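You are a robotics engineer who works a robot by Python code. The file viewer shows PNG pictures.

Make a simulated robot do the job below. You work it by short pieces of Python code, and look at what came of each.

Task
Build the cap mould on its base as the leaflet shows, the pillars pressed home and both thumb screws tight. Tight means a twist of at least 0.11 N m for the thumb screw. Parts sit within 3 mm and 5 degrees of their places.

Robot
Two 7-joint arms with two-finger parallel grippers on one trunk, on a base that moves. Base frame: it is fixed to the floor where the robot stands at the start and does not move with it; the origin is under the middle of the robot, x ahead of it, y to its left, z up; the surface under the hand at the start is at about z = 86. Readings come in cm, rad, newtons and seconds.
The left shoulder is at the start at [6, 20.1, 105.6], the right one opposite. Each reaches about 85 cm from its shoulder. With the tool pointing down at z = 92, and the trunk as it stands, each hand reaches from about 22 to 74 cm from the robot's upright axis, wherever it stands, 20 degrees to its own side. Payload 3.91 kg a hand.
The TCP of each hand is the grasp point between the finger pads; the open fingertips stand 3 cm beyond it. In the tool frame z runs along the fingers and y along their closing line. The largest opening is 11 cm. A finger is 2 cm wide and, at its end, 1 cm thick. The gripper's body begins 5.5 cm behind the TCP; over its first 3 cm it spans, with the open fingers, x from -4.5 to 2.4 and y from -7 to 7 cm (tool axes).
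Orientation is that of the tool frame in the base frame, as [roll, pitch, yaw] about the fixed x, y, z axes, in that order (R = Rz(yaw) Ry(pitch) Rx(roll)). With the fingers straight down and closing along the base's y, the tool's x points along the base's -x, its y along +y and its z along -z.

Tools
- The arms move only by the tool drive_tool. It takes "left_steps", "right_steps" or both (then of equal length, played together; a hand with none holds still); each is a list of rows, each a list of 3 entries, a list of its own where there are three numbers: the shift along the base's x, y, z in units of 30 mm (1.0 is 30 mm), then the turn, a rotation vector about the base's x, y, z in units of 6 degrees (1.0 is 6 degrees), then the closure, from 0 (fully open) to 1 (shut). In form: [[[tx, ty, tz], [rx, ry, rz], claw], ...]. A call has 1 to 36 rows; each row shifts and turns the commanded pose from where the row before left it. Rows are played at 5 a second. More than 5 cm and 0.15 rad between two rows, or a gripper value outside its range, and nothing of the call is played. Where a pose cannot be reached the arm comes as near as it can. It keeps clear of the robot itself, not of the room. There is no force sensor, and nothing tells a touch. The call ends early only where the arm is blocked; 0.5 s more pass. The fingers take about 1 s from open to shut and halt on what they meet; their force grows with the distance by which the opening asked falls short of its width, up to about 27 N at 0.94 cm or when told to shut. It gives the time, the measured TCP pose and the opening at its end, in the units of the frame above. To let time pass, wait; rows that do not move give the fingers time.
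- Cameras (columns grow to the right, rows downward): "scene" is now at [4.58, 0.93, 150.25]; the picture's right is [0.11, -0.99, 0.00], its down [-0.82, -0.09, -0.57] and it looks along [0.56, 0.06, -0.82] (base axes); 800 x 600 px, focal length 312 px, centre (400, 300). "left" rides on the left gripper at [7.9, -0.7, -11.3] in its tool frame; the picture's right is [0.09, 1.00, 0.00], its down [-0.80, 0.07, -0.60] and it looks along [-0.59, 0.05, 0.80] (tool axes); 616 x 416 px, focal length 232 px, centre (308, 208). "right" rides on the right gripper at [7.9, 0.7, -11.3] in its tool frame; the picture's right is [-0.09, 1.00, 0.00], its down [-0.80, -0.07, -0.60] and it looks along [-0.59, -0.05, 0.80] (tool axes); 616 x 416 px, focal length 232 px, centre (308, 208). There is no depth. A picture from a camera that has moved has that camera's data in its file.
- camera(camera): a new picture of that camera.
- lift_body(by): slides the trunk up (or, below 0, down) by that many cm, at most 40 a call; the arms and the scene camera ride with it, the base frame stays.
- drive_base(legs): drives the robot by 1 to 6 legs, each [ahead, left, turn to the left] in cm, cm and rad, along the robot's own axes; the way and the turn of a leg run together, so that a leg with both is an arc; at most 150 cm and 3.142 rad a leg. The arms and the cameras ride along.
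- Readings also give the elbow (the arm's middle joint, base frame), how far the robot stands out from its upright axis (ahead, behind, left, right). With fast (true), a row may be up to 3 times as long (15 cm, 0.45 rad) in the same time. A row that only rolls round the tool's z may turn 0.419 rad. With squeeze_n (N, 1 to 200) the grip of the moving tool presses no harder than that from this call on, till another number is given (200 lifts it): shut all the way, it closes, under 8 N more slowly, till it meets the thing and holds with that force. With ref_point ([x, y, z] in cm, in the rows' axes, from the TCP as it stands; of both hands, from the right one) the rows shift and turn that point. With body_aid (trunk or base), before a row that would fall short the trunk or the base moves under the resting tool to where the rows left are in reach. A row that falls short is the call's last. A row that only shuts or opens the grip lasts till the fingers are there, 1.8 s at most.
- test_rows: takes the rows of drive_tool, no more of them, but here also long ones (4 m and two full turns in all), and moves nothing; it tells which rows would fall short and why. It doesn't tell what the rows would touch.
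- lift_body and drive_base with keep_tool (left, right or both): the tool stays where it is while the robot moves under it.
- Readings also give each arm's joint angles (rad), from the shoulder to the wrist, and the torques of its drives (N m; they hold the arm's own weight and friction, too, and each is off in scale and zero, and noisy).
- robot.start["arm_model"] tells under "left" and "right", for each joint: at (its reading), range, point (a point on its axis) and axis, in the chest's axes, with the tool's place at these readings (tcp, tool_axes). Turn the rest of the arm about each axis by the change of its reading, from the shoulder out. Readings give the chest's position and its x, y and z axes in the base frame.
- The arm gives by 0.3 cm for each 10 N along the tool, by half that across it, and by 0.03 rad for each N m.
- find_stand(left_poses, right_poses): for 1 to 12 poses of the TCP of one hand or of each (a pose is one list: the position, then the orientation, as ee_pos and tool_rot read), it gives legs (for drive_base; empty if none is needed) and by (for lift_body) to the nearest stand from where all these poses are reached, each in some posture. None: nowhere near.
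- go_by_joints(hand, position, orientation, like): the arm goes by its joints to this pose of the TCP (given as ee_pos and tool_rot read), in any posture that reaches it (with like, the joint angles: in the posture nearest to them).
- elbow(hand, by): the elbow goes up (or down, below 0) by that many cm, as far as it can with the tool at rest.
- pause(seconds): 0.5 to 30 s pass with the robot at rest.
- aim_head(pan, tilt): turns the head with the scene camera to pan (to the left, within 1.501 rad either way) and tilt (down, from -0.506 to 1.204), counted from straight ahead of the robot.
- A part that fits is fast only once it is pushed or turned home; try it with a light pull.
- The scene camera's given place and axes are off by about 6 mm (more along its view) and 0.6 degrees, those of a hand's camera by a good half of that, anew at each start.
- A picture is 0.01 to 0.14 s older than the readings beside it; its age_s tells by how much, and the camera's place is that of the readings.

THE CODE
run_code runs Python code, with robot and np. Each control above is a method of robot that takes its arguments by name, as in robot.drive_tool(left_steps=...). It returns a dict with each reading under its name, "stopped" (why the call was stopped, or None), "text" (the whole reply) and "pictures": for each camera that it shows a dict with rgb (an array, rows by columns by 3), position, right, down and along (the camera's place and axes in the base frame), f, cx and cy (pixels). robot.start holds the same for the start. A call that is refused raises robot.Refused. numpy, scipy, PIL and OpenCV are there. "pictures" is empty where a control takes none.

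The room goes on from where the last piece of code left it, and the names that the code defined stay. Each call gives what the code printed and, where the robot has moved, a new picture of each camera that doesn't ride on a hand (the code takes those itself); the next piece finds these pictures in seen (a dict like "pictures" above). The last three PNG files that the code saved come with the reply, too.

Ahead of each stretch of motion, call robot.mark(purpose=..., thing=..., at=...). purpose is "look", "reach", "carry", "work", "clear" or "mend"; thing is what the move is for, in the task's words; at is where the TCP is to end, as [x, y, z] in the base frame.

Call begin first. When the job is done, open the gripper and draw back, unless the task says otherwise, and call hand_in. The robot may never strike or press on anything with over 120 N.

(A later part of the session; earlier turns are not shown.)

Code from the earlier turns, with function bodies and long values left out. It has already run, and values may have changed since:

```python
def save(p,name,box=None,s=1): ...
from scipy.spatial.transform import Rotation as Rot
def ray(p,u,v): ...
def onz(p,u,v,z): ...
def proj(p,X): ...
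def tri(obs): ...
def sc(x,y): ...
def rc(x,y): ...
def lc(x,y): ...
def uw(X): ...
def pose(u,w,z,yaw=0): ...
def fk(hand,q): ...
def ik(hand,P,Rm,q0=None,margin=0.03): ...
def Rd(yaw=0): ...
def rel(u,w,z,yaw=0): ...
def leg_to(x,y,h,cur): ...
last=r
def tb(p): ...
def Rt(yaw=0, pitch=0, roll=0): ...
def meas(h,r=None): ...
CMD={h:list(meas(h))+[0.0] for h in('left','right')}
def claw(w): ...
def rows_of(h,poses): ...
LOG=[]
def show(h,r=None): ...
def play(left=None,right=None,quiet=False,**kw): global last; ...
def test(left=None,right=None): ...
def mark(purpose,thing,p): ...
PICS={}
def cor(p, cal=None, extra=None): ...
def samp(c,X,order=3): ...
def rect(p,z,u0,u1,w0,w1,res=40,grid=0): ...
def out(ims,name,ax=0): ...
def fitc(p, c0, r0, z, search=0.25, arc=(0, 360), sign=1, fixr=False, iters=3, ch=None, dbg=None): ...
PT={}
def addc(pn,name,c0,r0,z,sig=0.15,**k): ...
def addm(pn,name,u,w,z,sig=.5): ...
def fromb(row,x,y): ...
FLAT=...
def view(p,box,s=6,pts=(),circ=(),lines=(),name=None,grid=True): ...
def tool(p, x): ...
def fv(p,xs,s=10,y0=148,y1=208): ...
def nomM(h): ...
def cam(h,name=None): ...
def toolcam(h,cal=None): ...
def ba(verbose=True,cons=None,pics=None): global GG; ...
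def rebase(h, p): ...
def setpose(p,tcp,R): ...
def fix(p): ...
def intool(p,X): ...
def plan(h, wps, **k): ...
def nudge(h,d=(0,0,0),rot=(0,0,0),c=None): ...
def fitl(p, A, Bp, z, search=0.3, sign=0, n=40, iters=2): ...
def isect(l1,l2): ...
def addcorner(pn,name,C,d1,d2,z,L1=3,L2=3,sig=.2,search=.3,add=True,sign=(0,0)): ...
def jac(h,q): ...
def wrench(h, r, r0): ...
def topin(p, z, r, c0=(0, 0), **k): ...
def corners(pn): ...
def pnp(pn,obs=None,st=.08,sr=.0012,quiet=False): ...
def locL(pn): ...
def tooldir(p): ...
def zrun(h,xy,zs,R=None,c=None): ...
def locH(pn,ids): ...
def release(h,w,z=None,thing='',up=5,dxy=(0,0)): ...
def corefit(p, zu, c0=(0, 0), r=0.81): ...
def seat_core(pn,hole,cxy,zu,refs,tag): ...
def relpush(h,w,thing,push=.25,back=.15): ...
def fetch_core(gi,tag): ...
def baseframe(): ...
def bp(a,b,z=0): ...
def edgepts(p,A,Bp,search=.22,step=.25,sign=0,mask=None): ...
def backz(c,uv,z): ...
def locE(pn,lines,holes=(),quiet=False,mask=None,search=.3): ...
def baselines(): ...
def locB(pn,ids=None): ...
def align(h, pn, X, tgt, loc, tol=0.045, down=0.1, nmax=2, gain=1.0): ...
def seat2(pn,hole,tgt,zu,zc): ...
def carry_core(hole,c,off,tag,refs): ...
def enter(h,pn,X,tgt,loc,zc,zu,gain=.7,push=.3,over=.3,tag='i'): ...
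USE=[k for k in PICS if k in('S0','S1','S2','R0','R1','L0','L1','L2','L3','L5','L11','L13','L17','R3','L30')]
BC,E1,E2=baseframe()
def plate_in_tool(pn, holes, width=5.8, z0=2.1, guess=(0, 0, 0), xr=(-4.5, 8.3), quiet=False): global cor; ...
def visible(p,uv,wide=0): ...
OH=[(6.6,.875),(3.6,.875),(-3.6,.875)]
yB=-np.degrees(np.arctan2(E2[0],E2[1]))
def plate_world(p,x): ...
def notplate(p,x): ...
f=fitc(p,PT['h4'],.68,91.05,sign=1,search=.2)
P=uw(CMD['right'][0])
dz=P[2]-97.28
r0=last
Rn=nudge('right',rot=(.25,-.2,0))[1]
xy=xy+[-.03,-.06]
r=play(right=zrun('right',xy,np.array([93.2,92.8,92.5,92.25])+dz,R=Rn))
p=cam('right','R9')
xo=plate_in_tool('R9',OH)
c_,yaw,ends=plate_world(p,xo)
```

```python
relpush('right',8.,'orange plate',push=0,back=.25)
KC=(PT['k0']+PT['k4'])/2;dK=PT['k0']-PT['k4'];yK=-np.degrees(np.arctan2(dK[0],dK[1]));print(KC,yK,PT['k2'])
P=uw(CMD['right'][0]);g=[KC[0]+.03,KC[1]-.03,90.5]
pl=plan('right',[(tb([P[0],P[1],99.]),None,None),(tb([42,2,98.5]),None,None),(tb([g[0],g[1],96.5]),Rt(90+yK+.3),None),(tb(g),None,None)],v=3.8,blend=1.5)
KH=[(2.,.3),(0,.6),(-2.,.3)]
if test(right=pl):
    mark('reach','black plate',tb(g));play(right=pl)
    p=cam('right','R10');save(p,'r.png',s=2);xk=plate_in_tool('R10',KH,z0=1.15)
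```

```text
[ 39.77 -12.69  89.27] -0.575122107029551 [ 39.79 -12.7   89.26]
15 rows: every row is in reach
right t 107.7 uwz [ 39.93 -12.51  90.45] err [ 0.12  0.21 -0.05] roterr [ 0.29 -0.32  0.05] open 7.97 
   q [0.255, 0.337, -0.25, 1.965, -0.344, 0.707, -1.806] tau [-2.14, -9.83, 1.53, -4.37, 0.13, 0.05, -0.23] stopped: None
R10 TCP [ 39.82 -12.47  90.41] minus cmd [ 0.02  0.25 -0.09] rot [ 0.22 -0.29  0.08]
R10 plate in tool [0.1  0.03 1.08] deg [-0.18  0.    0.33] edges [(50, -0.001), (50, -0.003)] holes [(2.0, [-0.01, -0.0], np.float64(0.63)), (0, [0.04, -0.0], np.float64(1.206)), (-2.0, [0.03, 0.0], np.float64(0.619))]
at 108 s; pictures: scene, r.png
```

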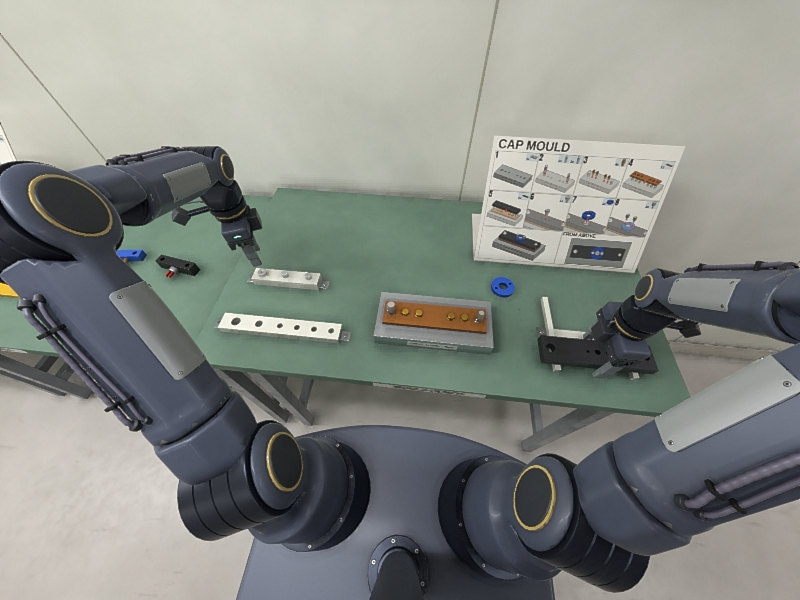

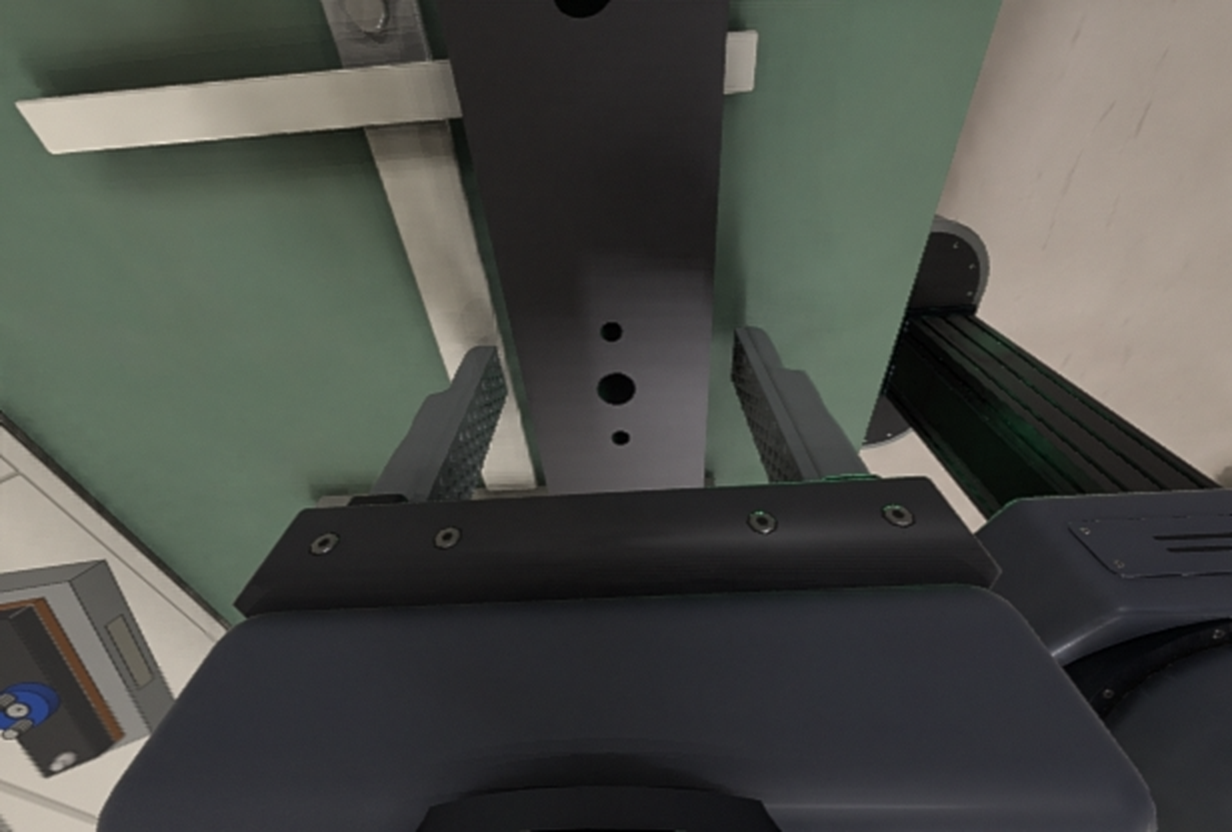

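```python
a=nudge('right',(-0.03,-0.1,0.05),(-.15,.2,-.25))
play(right=[(a[0],a[1],1.0)])
p=cam('right','R11');xk=plate_in_tool('R11',KH,z0=1.15);assert 5.4<p['open']<6
P=uw(CMD['right'][0])
pl=plan('right',[(tb(P+[0,0,5]),None,None),(tb([42,-3,99.]),None,None),(tb([BC[0],BC[1],99.2]),Rt(90+yB+.3),None),(tb([BC[0],BC[1],97.5]),None,None)],v=3.,blend=1.2)
if test(right=pl):
    mark('carry','black plate',tb([BC[0],BC[1],93.55]))
    r=play(right=pl)
    p=cam('right','R12');save(p,'r.png',s=2);xk=plate_in_tool('R12',KH,z0=1.15)
    locE('R12',baselines()[:2],mask=notplate(p,xk));c_,yaw,ends=plate_world(p,xk)
```

```text
right t 108.8 uwz [ 39.88 -12.7   90.49] err [ 0.11  0.12 -0.06] roterr [ 0.27 -0.05  0.13] open 5.81 
   q [0.255, 0.339, -0.25, 1.958, -0.344, 0.719, -1.806] tau [-3.5, -9.13, 1.96, -5.0, 0.16, -0.52, -0.12] stopped: None
R11 TCP [ 39.82 -12.65  90.53] minus cmd [ 0.04  0.17 -0.02] rot [ 0.27 -0.08  0.13]
R11 plate in tool [-0.04 -0.    1.17] deg [0.3  0.06 0.24] edges [(31, 0.001), (31, -0.0)] holes [(2.0, [-0.09, 0.01], np.float64(0.631)), (0, [0.01, -0.06], np.float64(1.201)), (-2.0, [-0.0, 0.05], np.float64(0.613))]
17 rows: every row is in reach
right t 113.4 uwz [44.7  22.41 97.44] err [ 0.04  0.12 -0.06] roterr [ 0.17 -0.21 -0.01] open 5.81 
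   q [-0.464, 0.583, 0.063, 1.784, -0.407, 0.99, -0.787] tau [-5.69, -17.41, 4.09, -9.82, 0.07, 0.04, -0.23] stopped: None
R12 TCP [44.63 22.35 97.43] minus cmd [-0.03  0.06 -0.07] rot [ 0.07 -0.23 -0.  ]
R12 plate in tool [-0.05 -0.01  1.3 ] deg [-0.03 -0.43  0.03] edges [(31, 0.001), (32, -0.0)] holes [(2.0, [-0.04, 0.08], np.float64(0.639)), (0, [0.01, -0.02], np.float64(1.217)), (-2.0, [0.03, -0.05], np.float64(0.611))]
R12 loc [-0.01  0.   -0.1 ] [ 0.    0.   -0.03] TCP [44.62 22.35 97.33] edges [(42, -0.002), (45, 0.002)] holes []
 plate centre [44.63 22.4  96.03] minus mould [-0.02  0.12  6.6 ] needs yaw -0.24 left end [-0.07  0.11  6.68] right end [0.02 0.12 6.51] normal [ 0.    0.01 -1.  ]
at 113 s; pictures: scene, r.png
```

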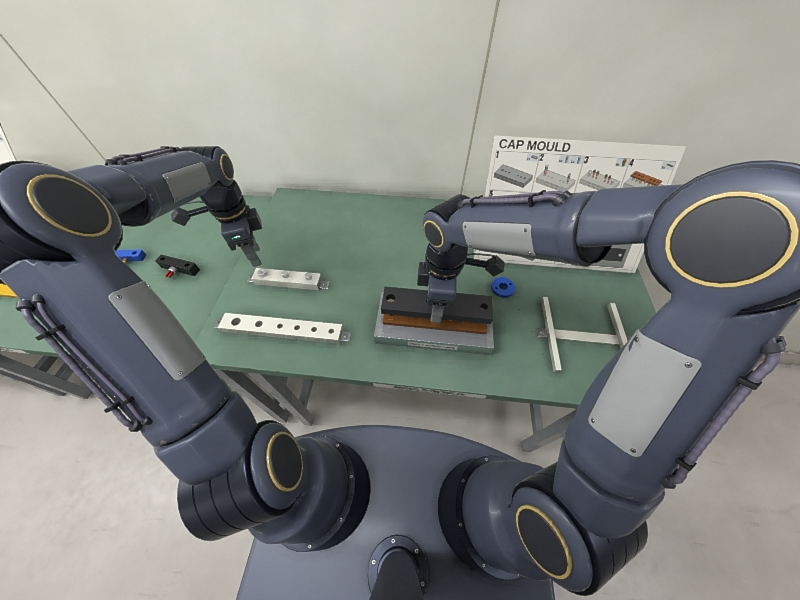

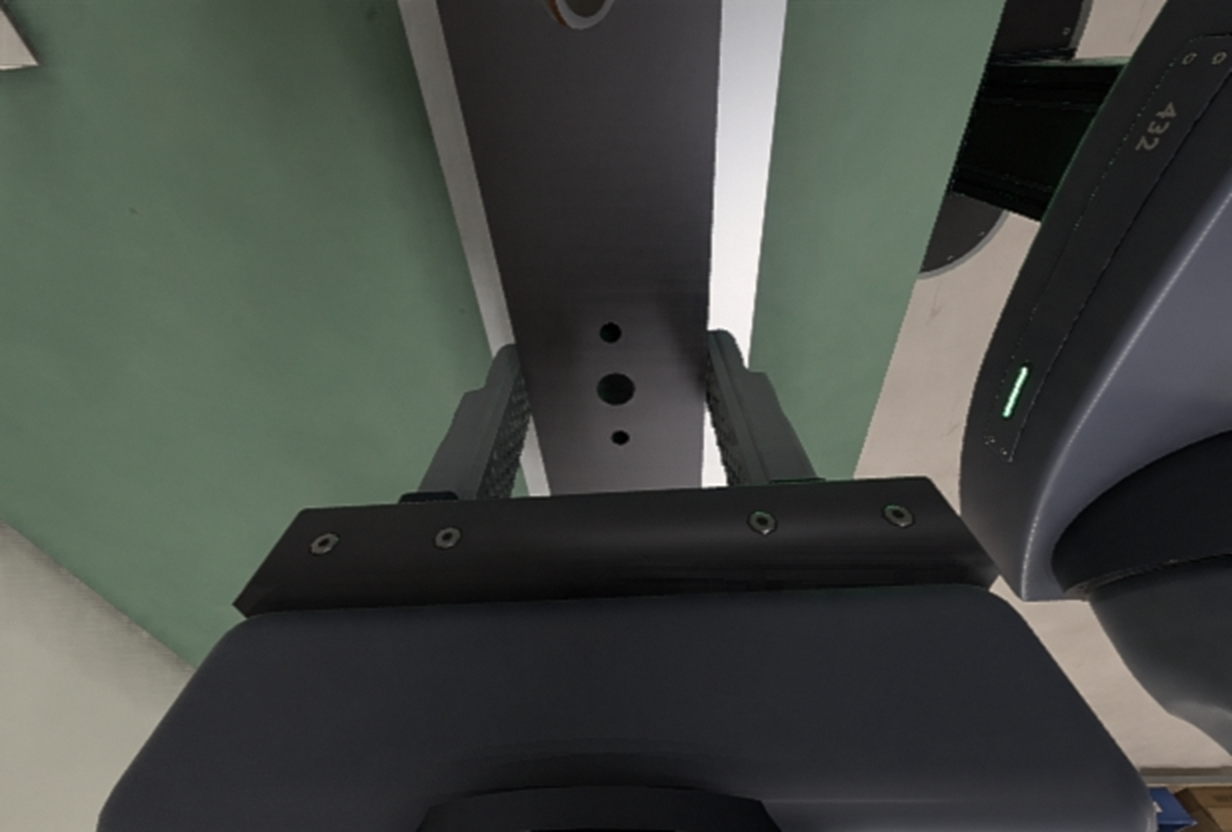

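```python
Rn=nudge('right',rot=(-.3,0,-.22))[1];P=uw(CMD['right'][0]);xy=P[:2]+[.03,-.09];dz=P[2]-97.33;r0=last
r=play(right=zrun('right',xy,np.array([97.05,96.7,96.3,95.9,95.5])+dz,R=Rn));print(wrench('right',r,r0))
p=cam('right','R13');xk=plate_in_tool('R13',KH,z0=1.3);locE('R13',baselines()[:2],mask=notplate(p,xk));c_,yaw,ends=plate_world(p,xk)
if c_[2]<94.4 and abs(ends[0][2]-ends[1][2])<.3:
    r=play(right=zrun('right',xy,np.array([95.05,94.6,94.2,93.85,93.55])+dz,R=Rn));print(wrench('right',r,r0))
    p=cam('right','R14');xk=plate_in_tool('R14',KH,z0=1.3);locE('R14',baselines()[:2],mask=notplate(p,xk));c_,yaw,ends=plate_world(p,xk)
save(p,'r.png',s=2)
```

```text
right t 114.7 uwz [44.64 22.35 95.66] err [-0.05  0.16 -0.01] roterr [-0.1  -0.2   0.04] open 5.81 
   q [-0.464, 0.614, 0.051, 1.801, -0.426, 0.946, -0.77] tau [-6.62, -17.59, 3.88, -8.89, 0.14, 0.08, -0.22] stopped: None
[4.45 0.19 0.3  0.33 1.12 0.22]
R13 TCP [44.59 22.32 95.63] minus cmd [-0.1   0.12 -0.04] rot [-0.07 -0.15  0.12]
R13 plate in tool [-0.05 -0.    1.3 ] deg [ 0.06 -0.44  0.03] edges [(31, 0.001), (32, 0.002)] holes [(2.0, [-0.07, 0.07], np.float64(0.636)), (0, [0.0, -0.02], np.float64(1.217)), (-2.0, [0.03, -0.04], np.float64(0.609))]
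R13 loc [ 0.04 -0.   -0.02] [-0.   -0.   -0.02] TCP [44.63 22.32 95.62] edges [(40, -0.002), (43, -0.0)] holes []
 plate centre [44.64 22.37 94.31] minus mould [-0.02  0.08  4.88] needs yaw -0.15 left end [-0.04  0.08  4.89] right end [0.01 0.08 4.87] normal [ 0.  0. -1.]
right t 116.1 uwz [44.63 22.21 93.83] err [-0.06  0.01  0.11] roterr [-0.04 -0.03 -0.02] open 5.81 
   q [-0.466, 0.649, 0.026, 1.817, -0.428, 0.892, -0.773] tau [-5.36, -16.25, 2.89, -7.78, -0.4, -0.09, -0.22] stopped: None
[4.98 2.66 5.57 0.08 1.77 0.15]
R14 TCP [44.6  22.23 93.88] minus cmd [-0.09  0.03  0.16] rot [-0.02 -0.06  0.04]
R14 plate in tool [-0.05 -0.    1.3 ] deg [ 0.12 -0.41  0.04] edges [(31, 0.002), (32, 0.0)] holes [(2.0, [-0.06, 0.08], np.float64(0.644)), (0, [-0.02, -0.03], np.float64(1.218)), (-2.0, [0.03, -0.04], np.float64(0.621))]
R14 loc [ 0.05 -0.   -0.11] [-0.   -0.   -0.01] TCP [44.65 22.23 93.77] edges [(38, -0.001), (40, -0.0)] holes []
 plate centre [44.66 22.27 92.46] minus mould [-0.   -0.02  3.03] needs yaw -0.07 left end [-0.01 -0.02  3.05] right end [ 0.01 -0.02  3.01] normal [ 0.  0. -1.]
at 116 s; pictures: scene, r.png
```

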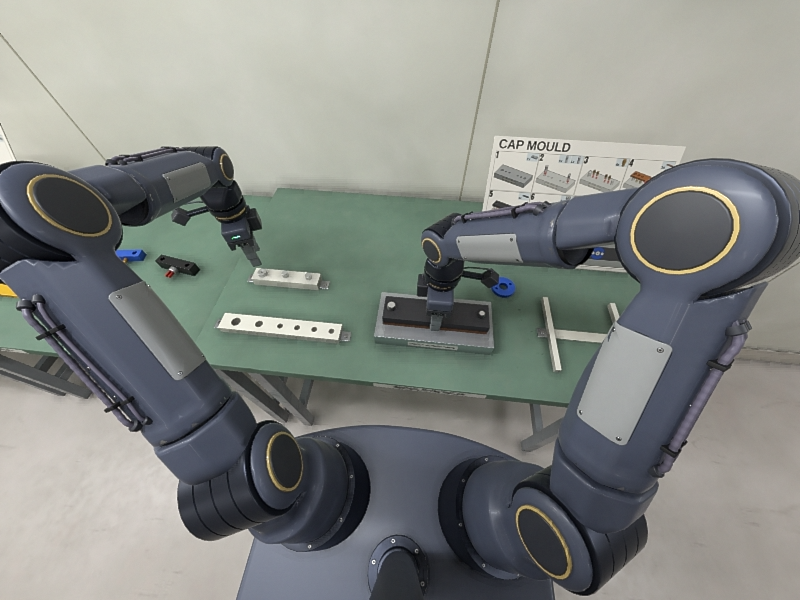

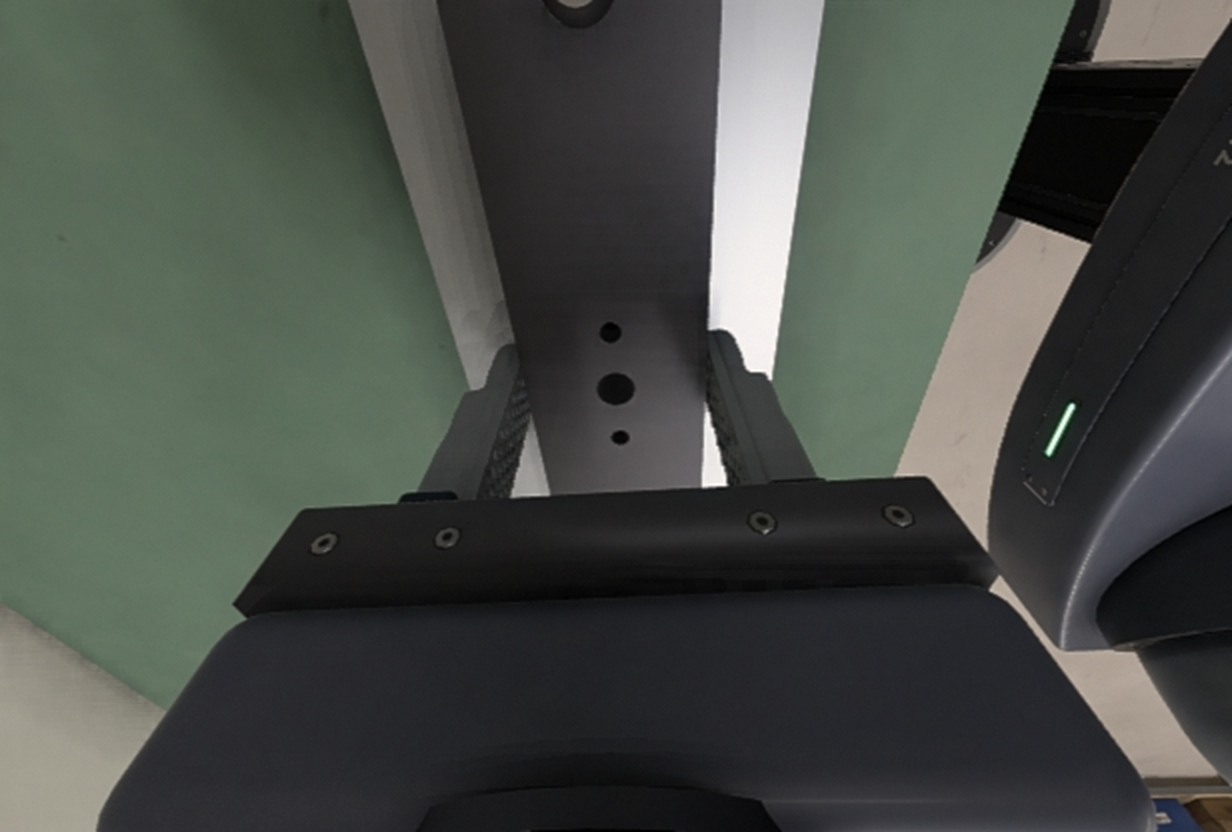

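```python
out([np.concatenate([rect(PICS[n],87.2,53,62,1,10,50,1) for n in row],1) for row in(('R0','S0','S2'),('L1','L13','L0'))],'a.png')
out([np.concatenate([rect(PICS[n],88.3,50,59,50,72,30,1) for n in row],1) for row in(('L30','L2'),('R1','L1'),('S2','S0'))],'b.png')
view(PICS['L30'],(270,65,370,205),8,name='c.png');
```

```text
at 116 s; pictures: a.png, b.png, c.png
```

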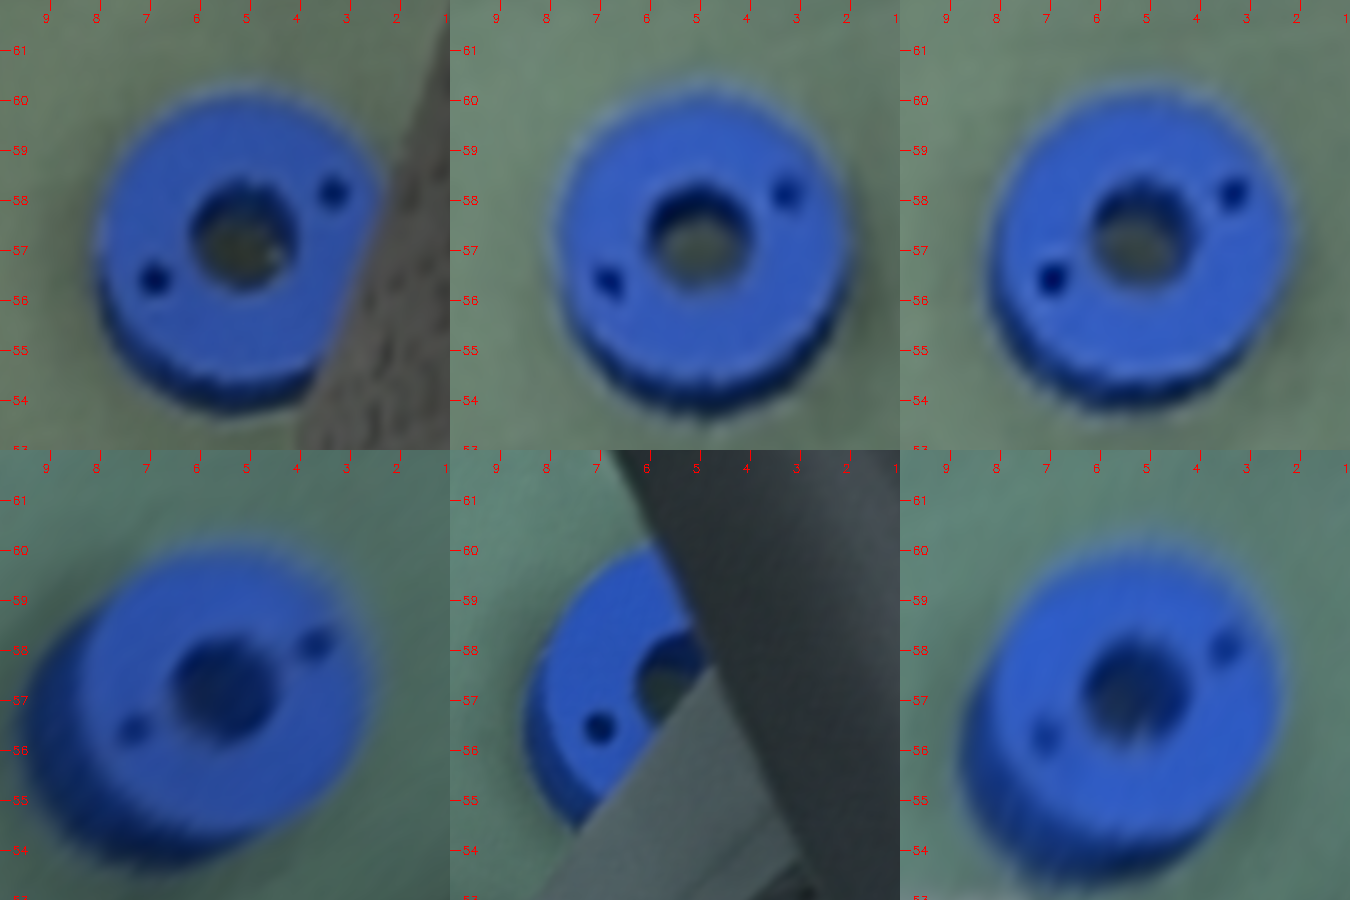

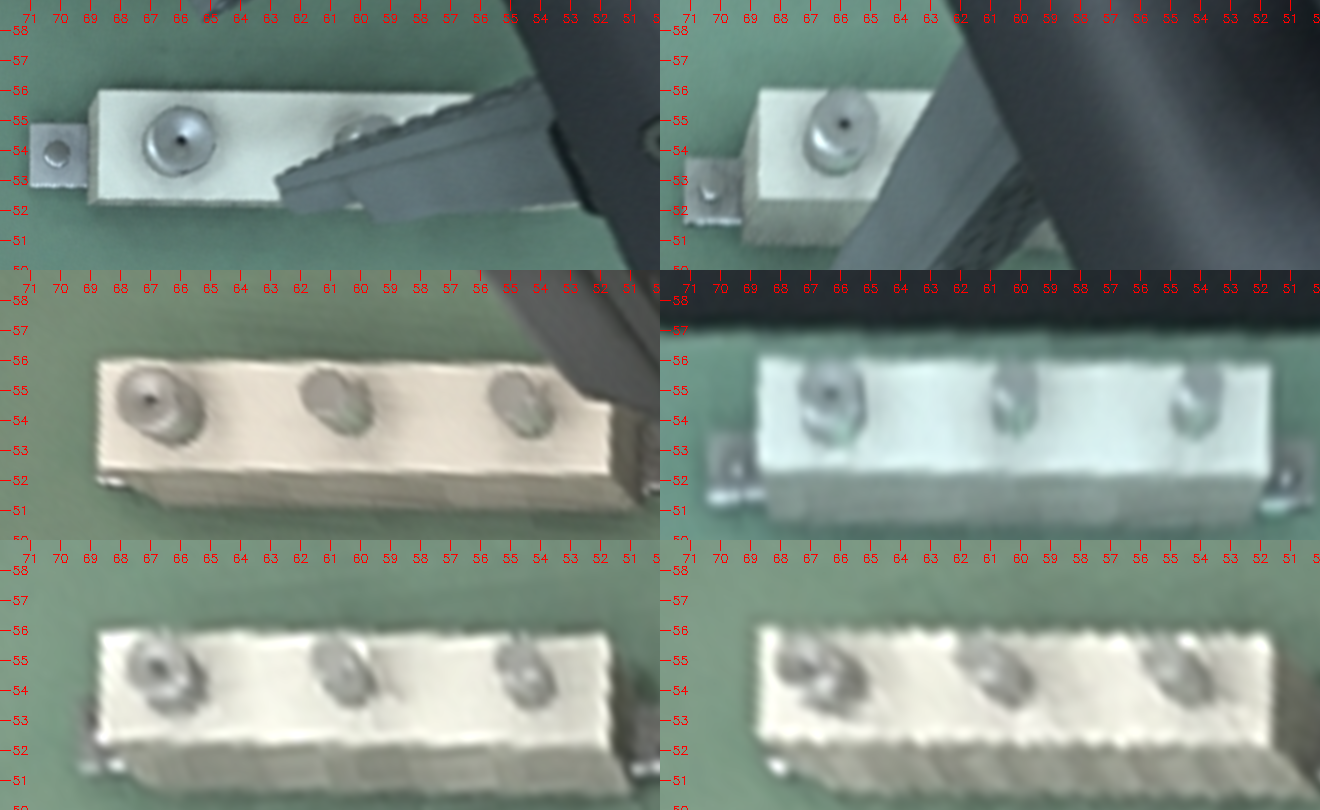

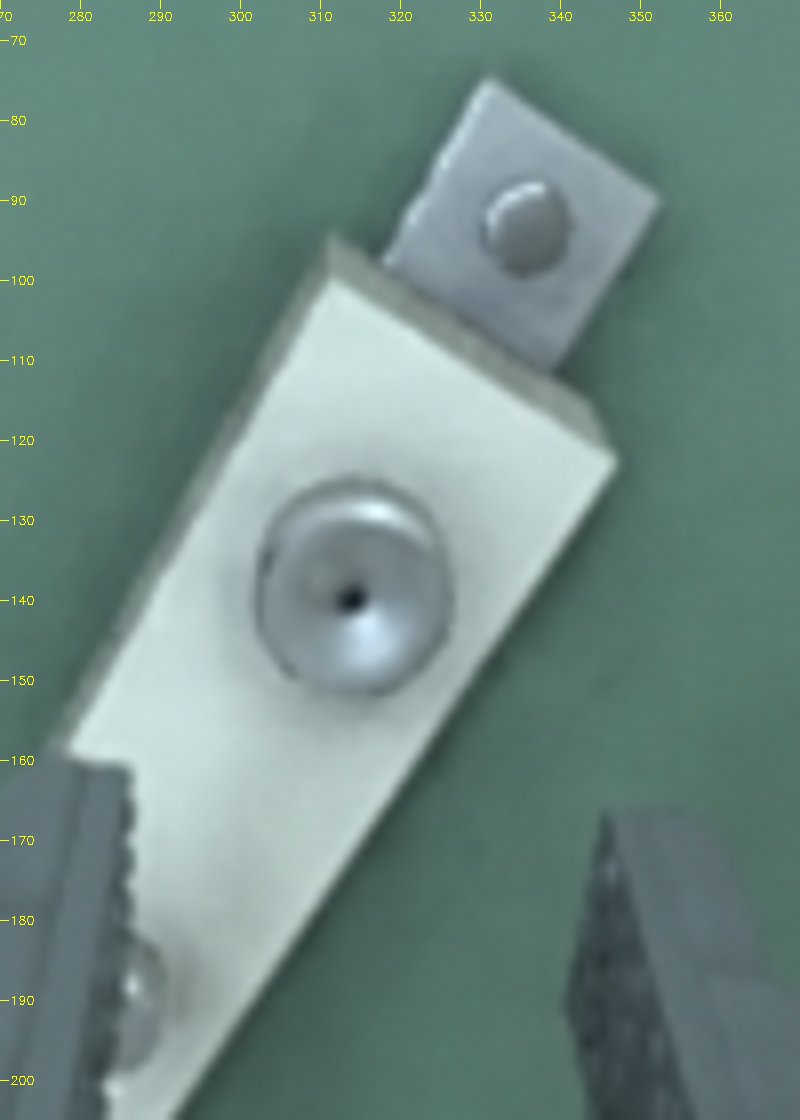

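```python
def trit(obs):
    A=np.zeros((3,3));b=np.zeros(3)
    for c,uv in obs:
        o,d=ray(c,*uv);M=np.eye(3)-np.outer(d,d);wgt=1/np.linalg.norm(o-[55,30,88])**2;A+=M*wgt;b+=M@o*wgt
    X=np.linalg.solve(A,b);return X,[np.round(proj(c,X)-uv,1).tolist() for c,uv in obs]
for pn in('L30','L2','R1','L1','S2'):
    sg=.2 if pn in('L30','L2') else .4
    addcorner(pn,'qFL',[52.4,68.75],[1,-.012],[-.012,-1],88.3,3,4,sig=sg,search=.25,sign=(-1,1));addcorner(pn,'qBL',[56.0,68.72],[-1,.012],[-.012,-1],88.3,3,1.3 if pn!='L30' else 4,sig=sg,search=.25,sign=(1,-1))
for pn in('R1','L1','S2'): addcorner(pn,'qFR',[52.2,51.7],[1,-.012],[.012,1],88.3,2,4,sig=.4,search=.25,sign=(1,-1))
FLAT.append(['qFL','qBL','qFR'])
for pn,cs in dict(R0=[(56.43,6.9),(58.15,3.33)],S0=[(56.4,6.8),(58.13,3.27)],S2=[(56.43,6.95),(58.13,3.33)],L1=[(56.4,7.3),(58.1,3.7)],L13=[(56.45,7.0)]).items():
    for nm,c0 in zip(('nL','nR'),cs): addc(pn,nm,c0,.3,87.2,search=.2,sig=.35)
FLAT.append(['nL','nR'])
ba('qn',pics=USE)
BC,E1,E2=baseframe();BH=[(PT['cFL']-BC)@E1,(PT['cBL']-BC)@E1,((PT['cFL']+PT['cBL'])/2-BC)@E2];print(BC,BH)
zq=PT['qFL'][2]
f=fitc(PICS['L30'],[54.2,66.2],1.05,zq,arc=(40,190),search=.2,fixr=False,sign=1);print(f['c'],f['r'],f['rms'])
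```

```text
L30 qFL [52.39 68.73 88.3 ] res 0.003 0.004
L30 qBL [56.01 68.68 88.3 ] res 0.003 0.002
L2 qFL [52.37 68.73 88.3 ] res 0.006 0.003
L2 qBL [56.02 68.67 88.3 ] res 0.008 0.002
R1 qFL [52.37 68.71 88.3 ] res 0.013 0.023
R1 qBL [55.83 68.68 88.3 ] res 0.013 0.009
L1 qFL [52.36 68.76 88.3 ] res 0.021 0.043
L1 qBL [56.21 68.69 88.3 ] res 0.024 0.013
S2 qFL [52.35 68.71 88.3 ] res 0.021 0.033
S2 qBL [55.87 68.61 88.3 ] res 0.021 0.003
R1 qFR [52.21 51.65 88.3 ] res 0.019 0.013
L1 qFR [52.16 51.63 88.3 ] res 0.006 0.035
S2 qFR [52.14 51.64 88.3 ] res 0.033 0.042
R0 nL [56.4  6.9 87.2] d=0.569 res 0.004
R0 nR [58.13  3.33 87.2 ] d=0.555 res 0.006
S0 nL [56.36  6.82 87.2 ] d=0.511 res 0.022
S0 nR [58.1   3.27 87.2 ] d=0.546 res 0.008
S2 nL [56.42  6.95 87.2 ] d=0.539 res 0.018
S2 nR [58.11  3.33 87.2 ] d=0.545 res 0.022
L1 nL [56.38  7.32 87.2 ] d=0.580 res 0.015
L1 nR [58.1   3.69 87.2 ] d=0.632 res 0.016
L13 nL [56.43  6.99 87.2 ] d=0.600 res 0.004
GG [ 0.95  2.98  0.08  2.34 -6.39  4.57  2.51] finger res [[-0.0, -0.1], [0.1, 0.0], [0.2, -0.1], [-0.4, 0.3], [0.1, 0.4], [0.2, 0.1], [-0.3, 0.0], [0.0, 0.1], [0.2, -0.2], [0.2, -0.2], [0.4, -0.2]]
scene [ 0.26  0.18 -0.38] [-0.08  0.17  0.15] sd [0.11 0.18 0.11] [0.14 0.09 0.06]
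left [-0.43  0.12  0.07] [ 0.18 -0.07 -0.19] sd [0.02 0.06 0.09] [0.09 0.06 0.06]
right [-0.01 -0.28 -0.08] [-0.09  0.09 -0.54] sd [0.02 0.06 0.09] [0.1  0.06 0.05]
  L0 [-0.   -0.01  0.  ] [ 0.   -0.   -0.01] rms px 0.09 max 0.17
  L1 [-0.01 -0.01 -0.01] [-0.01  0.02  0.01] rms px 0.16 max 0.67
  L11 [0.03 0.02 0.01] [ 0.01 -0.    0.  ] rms px 0.07 max 0.13
  L13 [-0.    0.05 -0.  ] [0.02 0.   0.01] rms px 0.06 max 0.11
  L17 [-0.    0.01 -0.  ] [0. 0. 0.] rms px 0.00 max 0.00
  L2 [ 0.07 -0.03 -0.  ] [-0.02 -0.02  0.01] rms px 0.13 max 0.37
  L3 [-0.01  0.01  0.01] [-0.   -0.    0.01] rms px 0.19 max 0.39
  L30 [-0.02  0.   -0.  ] [-0.    0.01  0.  ] rms px 0.01 max 0.03
  L5 [-0.04  0.03  0.01] [0.01 0.01 0.  ] rms px 0.03 max 0.06
  R0 [ 0.06 -0.02 -0.05] [-0.01 -0.02  0.  ] rms px 0.09 max 0.33
  R1 [-0.03  0.01  0.  ] [-0.02  0.01  0.02] rms px 0.14 max 0.69
  R3 [-0.03 -0.06  0.03] [-0.02  0.01 -0.01] rms px 0.02 max 0.04
  S0 [-0.  0. -0.] [ 0.    0.   -0.01] rms px 0.07 max 0.18
  S1 [ 0.   -0.   -0.01] [ 0.    0.   -0.01] rms px 0.04 max 0.08
  S2 [-0.01 -0.01  0.01] [-0.01 -0.    0.01] rms px 0.08 max 0.27
nL [56.67  6.84 86.87] [0.07 0.06 0.13]
nR [58.39  3.23 86.87] [0.08 0.07 0.13]
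qBL [55.98 68.68 88.32] [0.05 0.04 0.12]
qFL [52.36 68.73 88.32] [0.05 0.04 0.12]
qFR [52.18 51.63 88.32] [0.07 0.06 0.12]
[44.66 22.29 89.44] [np.float64(-5.9772755275629645), np.float64(6.002773125138173), np.float64(13.001639680971273)]
[54.14 66.19 88.32] 1.1000336583110473 0.004435307764884988
at 116 s; pictures: none, as the robot has not moved
```

```python
relpush('right',8.,'black plate',push=0,back=.15)
NC=(PT['nL']+PT['nR'])/2;dN=PT['nL']-PT['nR'];yN=-np.degrees(np.arctan2(dN[0],dN[1]));print(NC,yN)
P=uw(CMD['right'][0])
plR=plan('right',[(tb([P[0],P[1],99.]),None,None),(tb([55,8,98.2]),Rt(90+yN),None),(tb([NC[0],NC[1],96.5]),None,None),(tb([NC[0],NC[1],92.5]),None,None)],v=3.4,blend=1.3)
g=[54.14-.02,66.19+.12,91.55]
plL=plan('left',[(tb(g),None,claw(3.4))],v=1.5)
plL=[tuple(CMD['left'])]*(len(plR)-len(plL))+plL
if test(left=plL,right=plR):
    mark('reach','bush (left hand; the right moves on to the ring)',tb(g));play(left=plL,right=plR)
    p=cam('right','R15');save(p,'r.png',s=2)
    p=cam('left','L31')
    def qlines():
        a,b,c=PT['qFL'],PT['qBL'],PT['qFR'];d=b+(c-a);return [(a,c),(b,d),(a,b),(c,d)]
    locE('L31',qlines())
    f=fitc(p,[54.14,66.19],1.1,88.32,arc=(30,200),search=.2,sign=1);print(f['c'],f['r'],f['rms'],intool(p,f['c']))
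    view(p,(260,100,380,220),8,circ=[(f['c'],f['r']),(f['c']+[0,0,1],1.,(0,255,0))],name='a.png')
```

```text
[57.53  5.03 86.87] 25.52866606049602
12 rows: every row is in reach
left t 120.0 uwz [54.26 66.39 91.33] err [ 0.14  0.08 -0.22] roterr [-0.01 -0.01 -0.05] open 3.43 
   q [0.417, 0.637, 0.084, 1.403, -0.442, 1.026, -1.265] tau [-4.95, -16.48, 2.02, -4.53, -0.05, -0.01, 0.01] stopped: None
right t 120.0 uwz [57.67  4.96 92.51] err [ 0.14 -0.08  0.01] roterr [ 0.04 -0.08 -0.02] open 8.0 
   q [0.014, 0.738, 0.08, 1.436, -0.469, 1.035, -1.717] tau [-5.31, -14.66, 2.53, -5.34, 0.05, -0.02, -0.15] stopped: None
R15 TCP [57.63  4.97 92.57] minus cmd [ 0.1  -0.07  0.07] rot [ 0.1  -0.07 -0.02]
L31 TCP [54.17 66.34 91.37] minus cmd [ 0.05  0.03 -0.18] rot [-0.02 -0.   -0.14]
L31 loc [ 0.   -0.04  0.01] [-0. -0.  0.] TCP [54.18 66.31 91.38] edges [(4, -0.001), (8, 0.001)] holes []
[54.14 66.19 88.32] 1.0976803476751007 0.00402924761934198 [-0.08 -0.06  3.06]
at 120 s; pictures: scene, r.png, a.png
```

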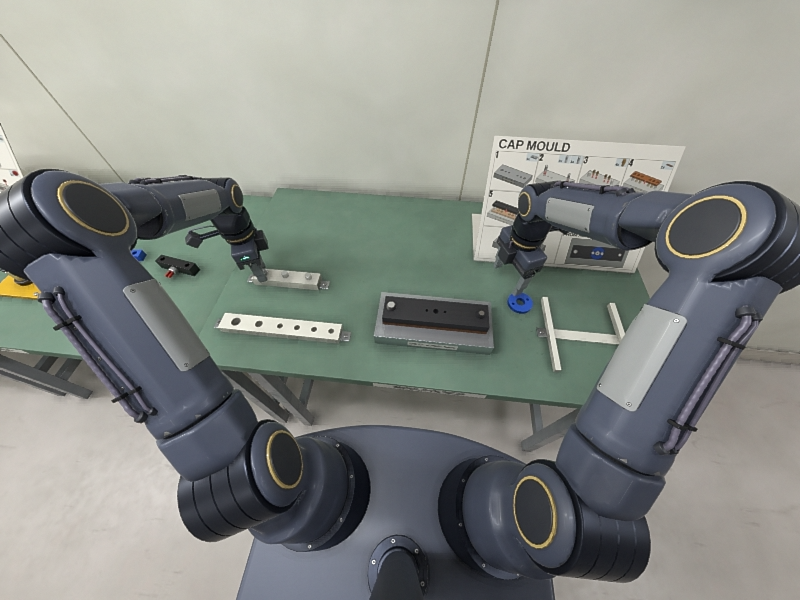

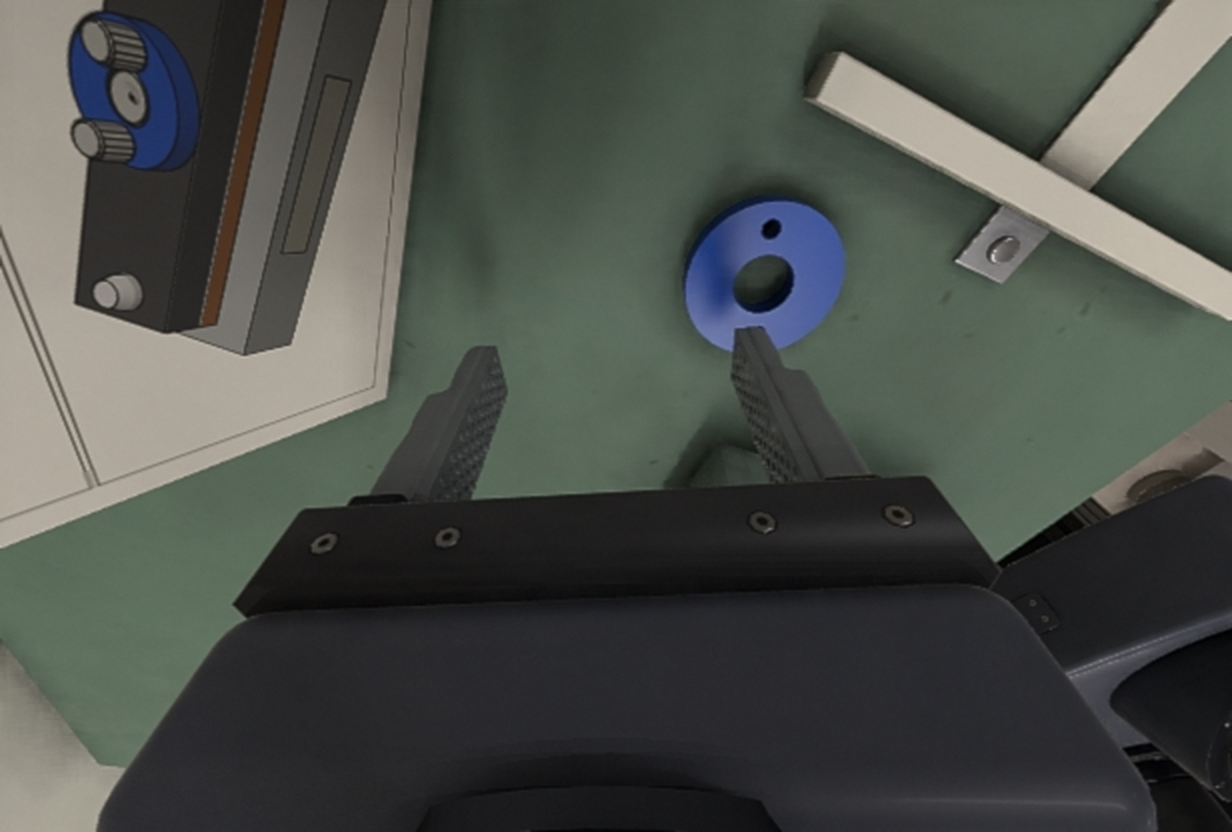

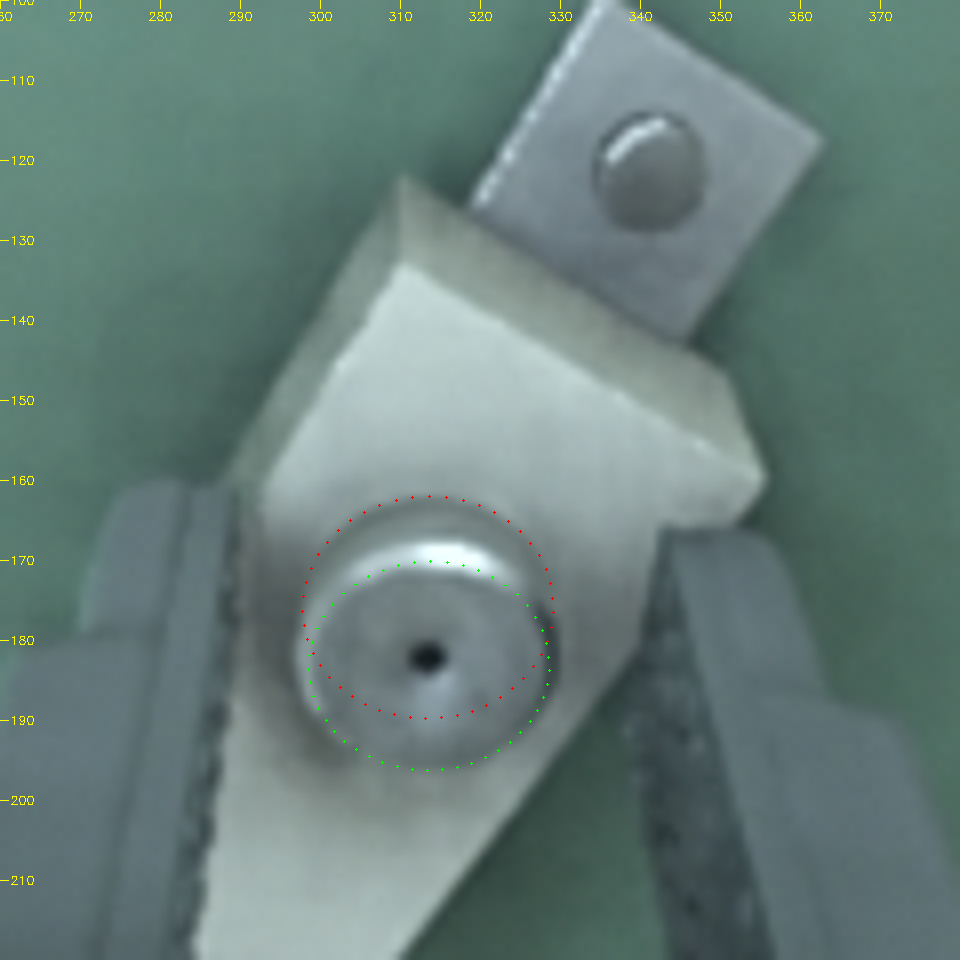

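```python
S3=dict(seen['scene']);S3['cam']='scene';PICS['S3']=S3
p=PICS['R15'];p2=cam('right','R15b');S4=cam('scene','S4')
print(onz(cor(p),381.5,141.5,86.87),onz(cor(S3),519,301,86.87))
X=onz(cor(p),381.5,141.5,86.87)
for n in('R15','R15b','S3','S4'):
    f=fitc(PICS[n],X,1.1,86.87,search=.3,sign=0);print(n,f['c'],f['r'],f['rms'])
out([np.concatenate([rect(PICS[n],86.87,X[0]-4.5,X[0]+4.5,X[1]-4.5,X[1]+4.5,60,1) for n in('R15b','S4')],1)],'a.png')
save(S4,'s.png',(200,240,660,390),3)
print(LOG[-1]['text'])
```

```text
R15b TCP [57.63  4.97 92.57] minus cmd [ 0.1  -0.07  0.07] rot [ 0.1  -0.07 -0.02]
[53.17  1.3  86.87] [53.28  1.58 86.87]
R15 [53.12  1.36 86.87] 1.1212720701782197 0.003916885034677686
R15b [53.12  1.36 86.87] 1.1218987459977328 0.004200704100328356
S3 [53.11  1.21 86.87] 1.0789994825231413 0.01945536168868589
S4 [53.11  1.22 86.87] 1.0785810224624286 0.01845727136314257
time_s: 120.0
left_ee_pos: [69.07, 50.81, 91.33]
left_tool_rot: [-3.135, 0.002, 1.755]
left_opening: 3.43
left_joint angles: [0.417, 0.637, 0.084, 1.403, -0.442, 1.026, -1.265]
left_joint torques: [-4.95, -16.48, 2.02, -4.53, -0.05, -0.01, 0.01]
left_elbow: [42.31, 54.15, 128.52]
right_ee_pos: [57.09, -9.54, 92.51]
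right_tool_rot: [-3.14, 0.0, -1.377]
right_opening: 8.0
right_joint angles: [0.014, 0.738, 0.08, 1.436, -0.469, 1.035, -1.717]
right_joint torques: [-5.31, -14.66, 2.53, -5.34, 0.05, -0.02, -0.15]
right_elbow: [30.1, -11.01, 129.21]
left joints allow a turn about the tool's z of: [1.92, -5.236]
right joints allow a turn about the tool's z of: [5.585, -1.571]
trunk travel left (down, up): [-50.0, 9.0]
robot x, y, heading: [9.26, 24.35, -0.255]
stands out: [60.7, 28.7, 50.0, 35.8]
chest position: [9.63, 24.33, 105.55]
chest axes: [[0.9675, -0.2528, -0.0024], [0.2528, 0.9675, -0.0004], [0.0024, -0.0002, 1.0]]
head pan, tilt: [0.106, 0.969]
at 120 s; pictures: a.png, s.png
```

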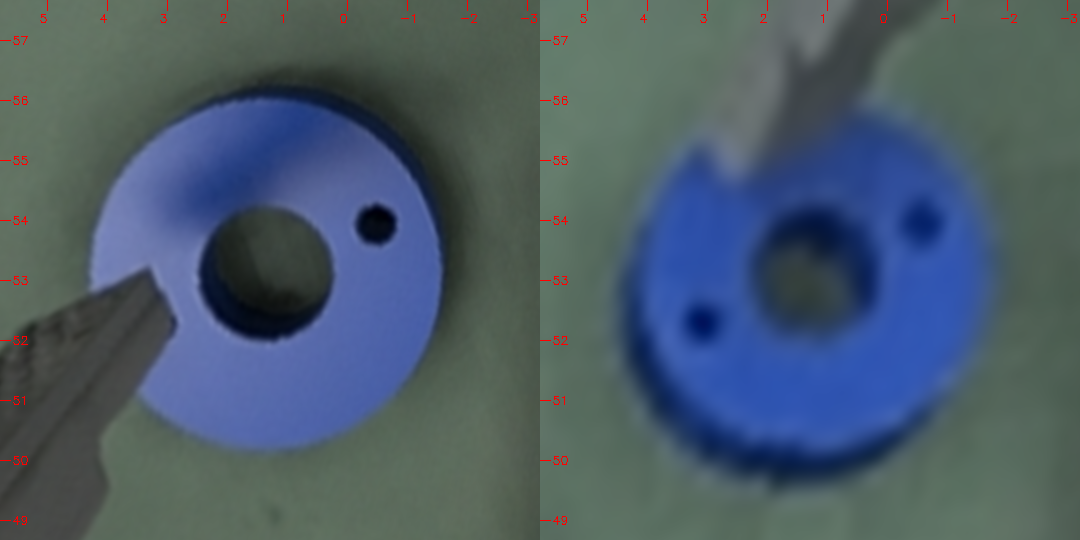

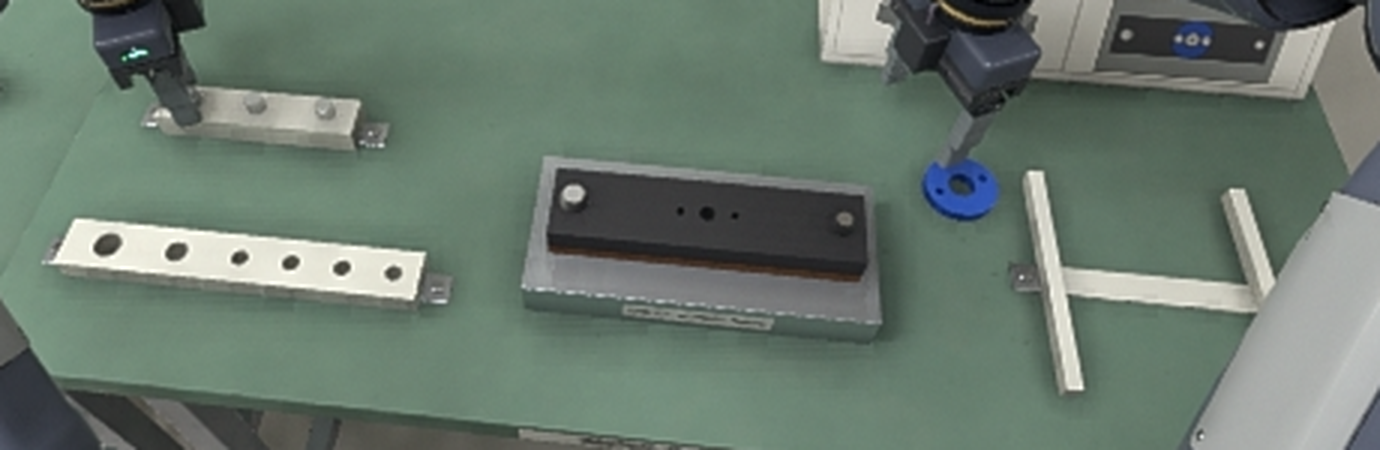

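```python
a=nudge('left',(-0.02,-0.08,0.08))
play(left=[(a[0],a[1],1.0)])
p=cam('left','L32');locE('L32',qlines())
f=fitc(p,[54.14,66.19],1.1,88.32,arc=(30,200),search=.2,sign=1,fixr=True);cb=intool(p,f['c']);print('bush underside in tool',cb,f['rms'])
g_=fitc(p,f['c'],.14,89.2,search=.12,sign=1);print('sprue hole',intool(p,g_['c']),g_['uv'])
assert 1.9<p['open']<2.3
ZK=BC[2]+3.03;KCW=BC+[0,0,3.03]
def klines(): return [(bp(s*2.9,11.3,3.03),bp(s*2.9,-11.3,3.03)) for s in(-1,1)]
P=uw(CMD['left'][0]);xy=BC[:2]+[0.05,.05];zh=ZK+cb[2]+2.3+.6
pl=plan('left',[(tb(P+[0,0,5]),None,None),(tb([50.5,46,101.]),None,None),(tb([*xy,101.2]),None,None),(tb([*xy,zh]),None,None)],v=3.6,blend=1.3)
if test(left=pl):
    mark('carry','bush',tb([*xy,ZK+cb[2]]));play(left=pl);p=cam('left','L33');save(p,'l.png',s=2)
    view(p,(280,110,350,205),10,circ=[(KCW,.6),(bp(0,2,3.03),.3),(tool(p,cb),1.1,(0,255,0)),(tool(p,cb+[0,0,2]),.57,(0,255,0))],name='a.png')
```

```text
left t 120.7 uwz [54.01 66.35 91.56] err [-0.09  0.12 -0.07] roterr [-0.07 -0.16 -0.05] open 2.05 
   q [0.415, 0.632, 0.084, 1.41, -0.442, 1.023, -1.264] tau [-5.22, -15.81, 2.07, -4.75, -0.05, 0.01, 0.03] stopped: None
L32 TCP [54.02 66.28 91.5 ] minus cmd [-0.08  0.05 -0.13] rot [-0.02 -0.18 -0.1 ]
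L32 loc [ 0.04 -0.05  0.01] [-0. -0.  0.] TCP [54.06 66.23 91.52] edges [(6, -0.002), (8, 0.002)] holes []
bush underside in tool [-0.07 -0.01  3.2 ] 0.016920496229044568
sprue hole [-0.02  0.01  2.32] [314.77 181.19]
17 rows: every row is in reach
left t 125.3 uwz [44.73 22.14 98.66] err [ 0.02 -0.2   0.09] roterr [ 0.03 -0.11 -0.05] open 2.05 
   q [-0.464, 0.71, 0.265, 1.621, -0.49, 1.114, -0.161] tau [-4.61, -13.51, 2.83, -4.52, 0.04, 0.01, 0.1] stopped: None
L33 TCP [44.7  22.17 98.64] minus cmd [-0.01 -0.16  0.07] rot [ 0.06 -0.14 -0.05]
at 125 s; pictures: scene, l.png, a.png
```

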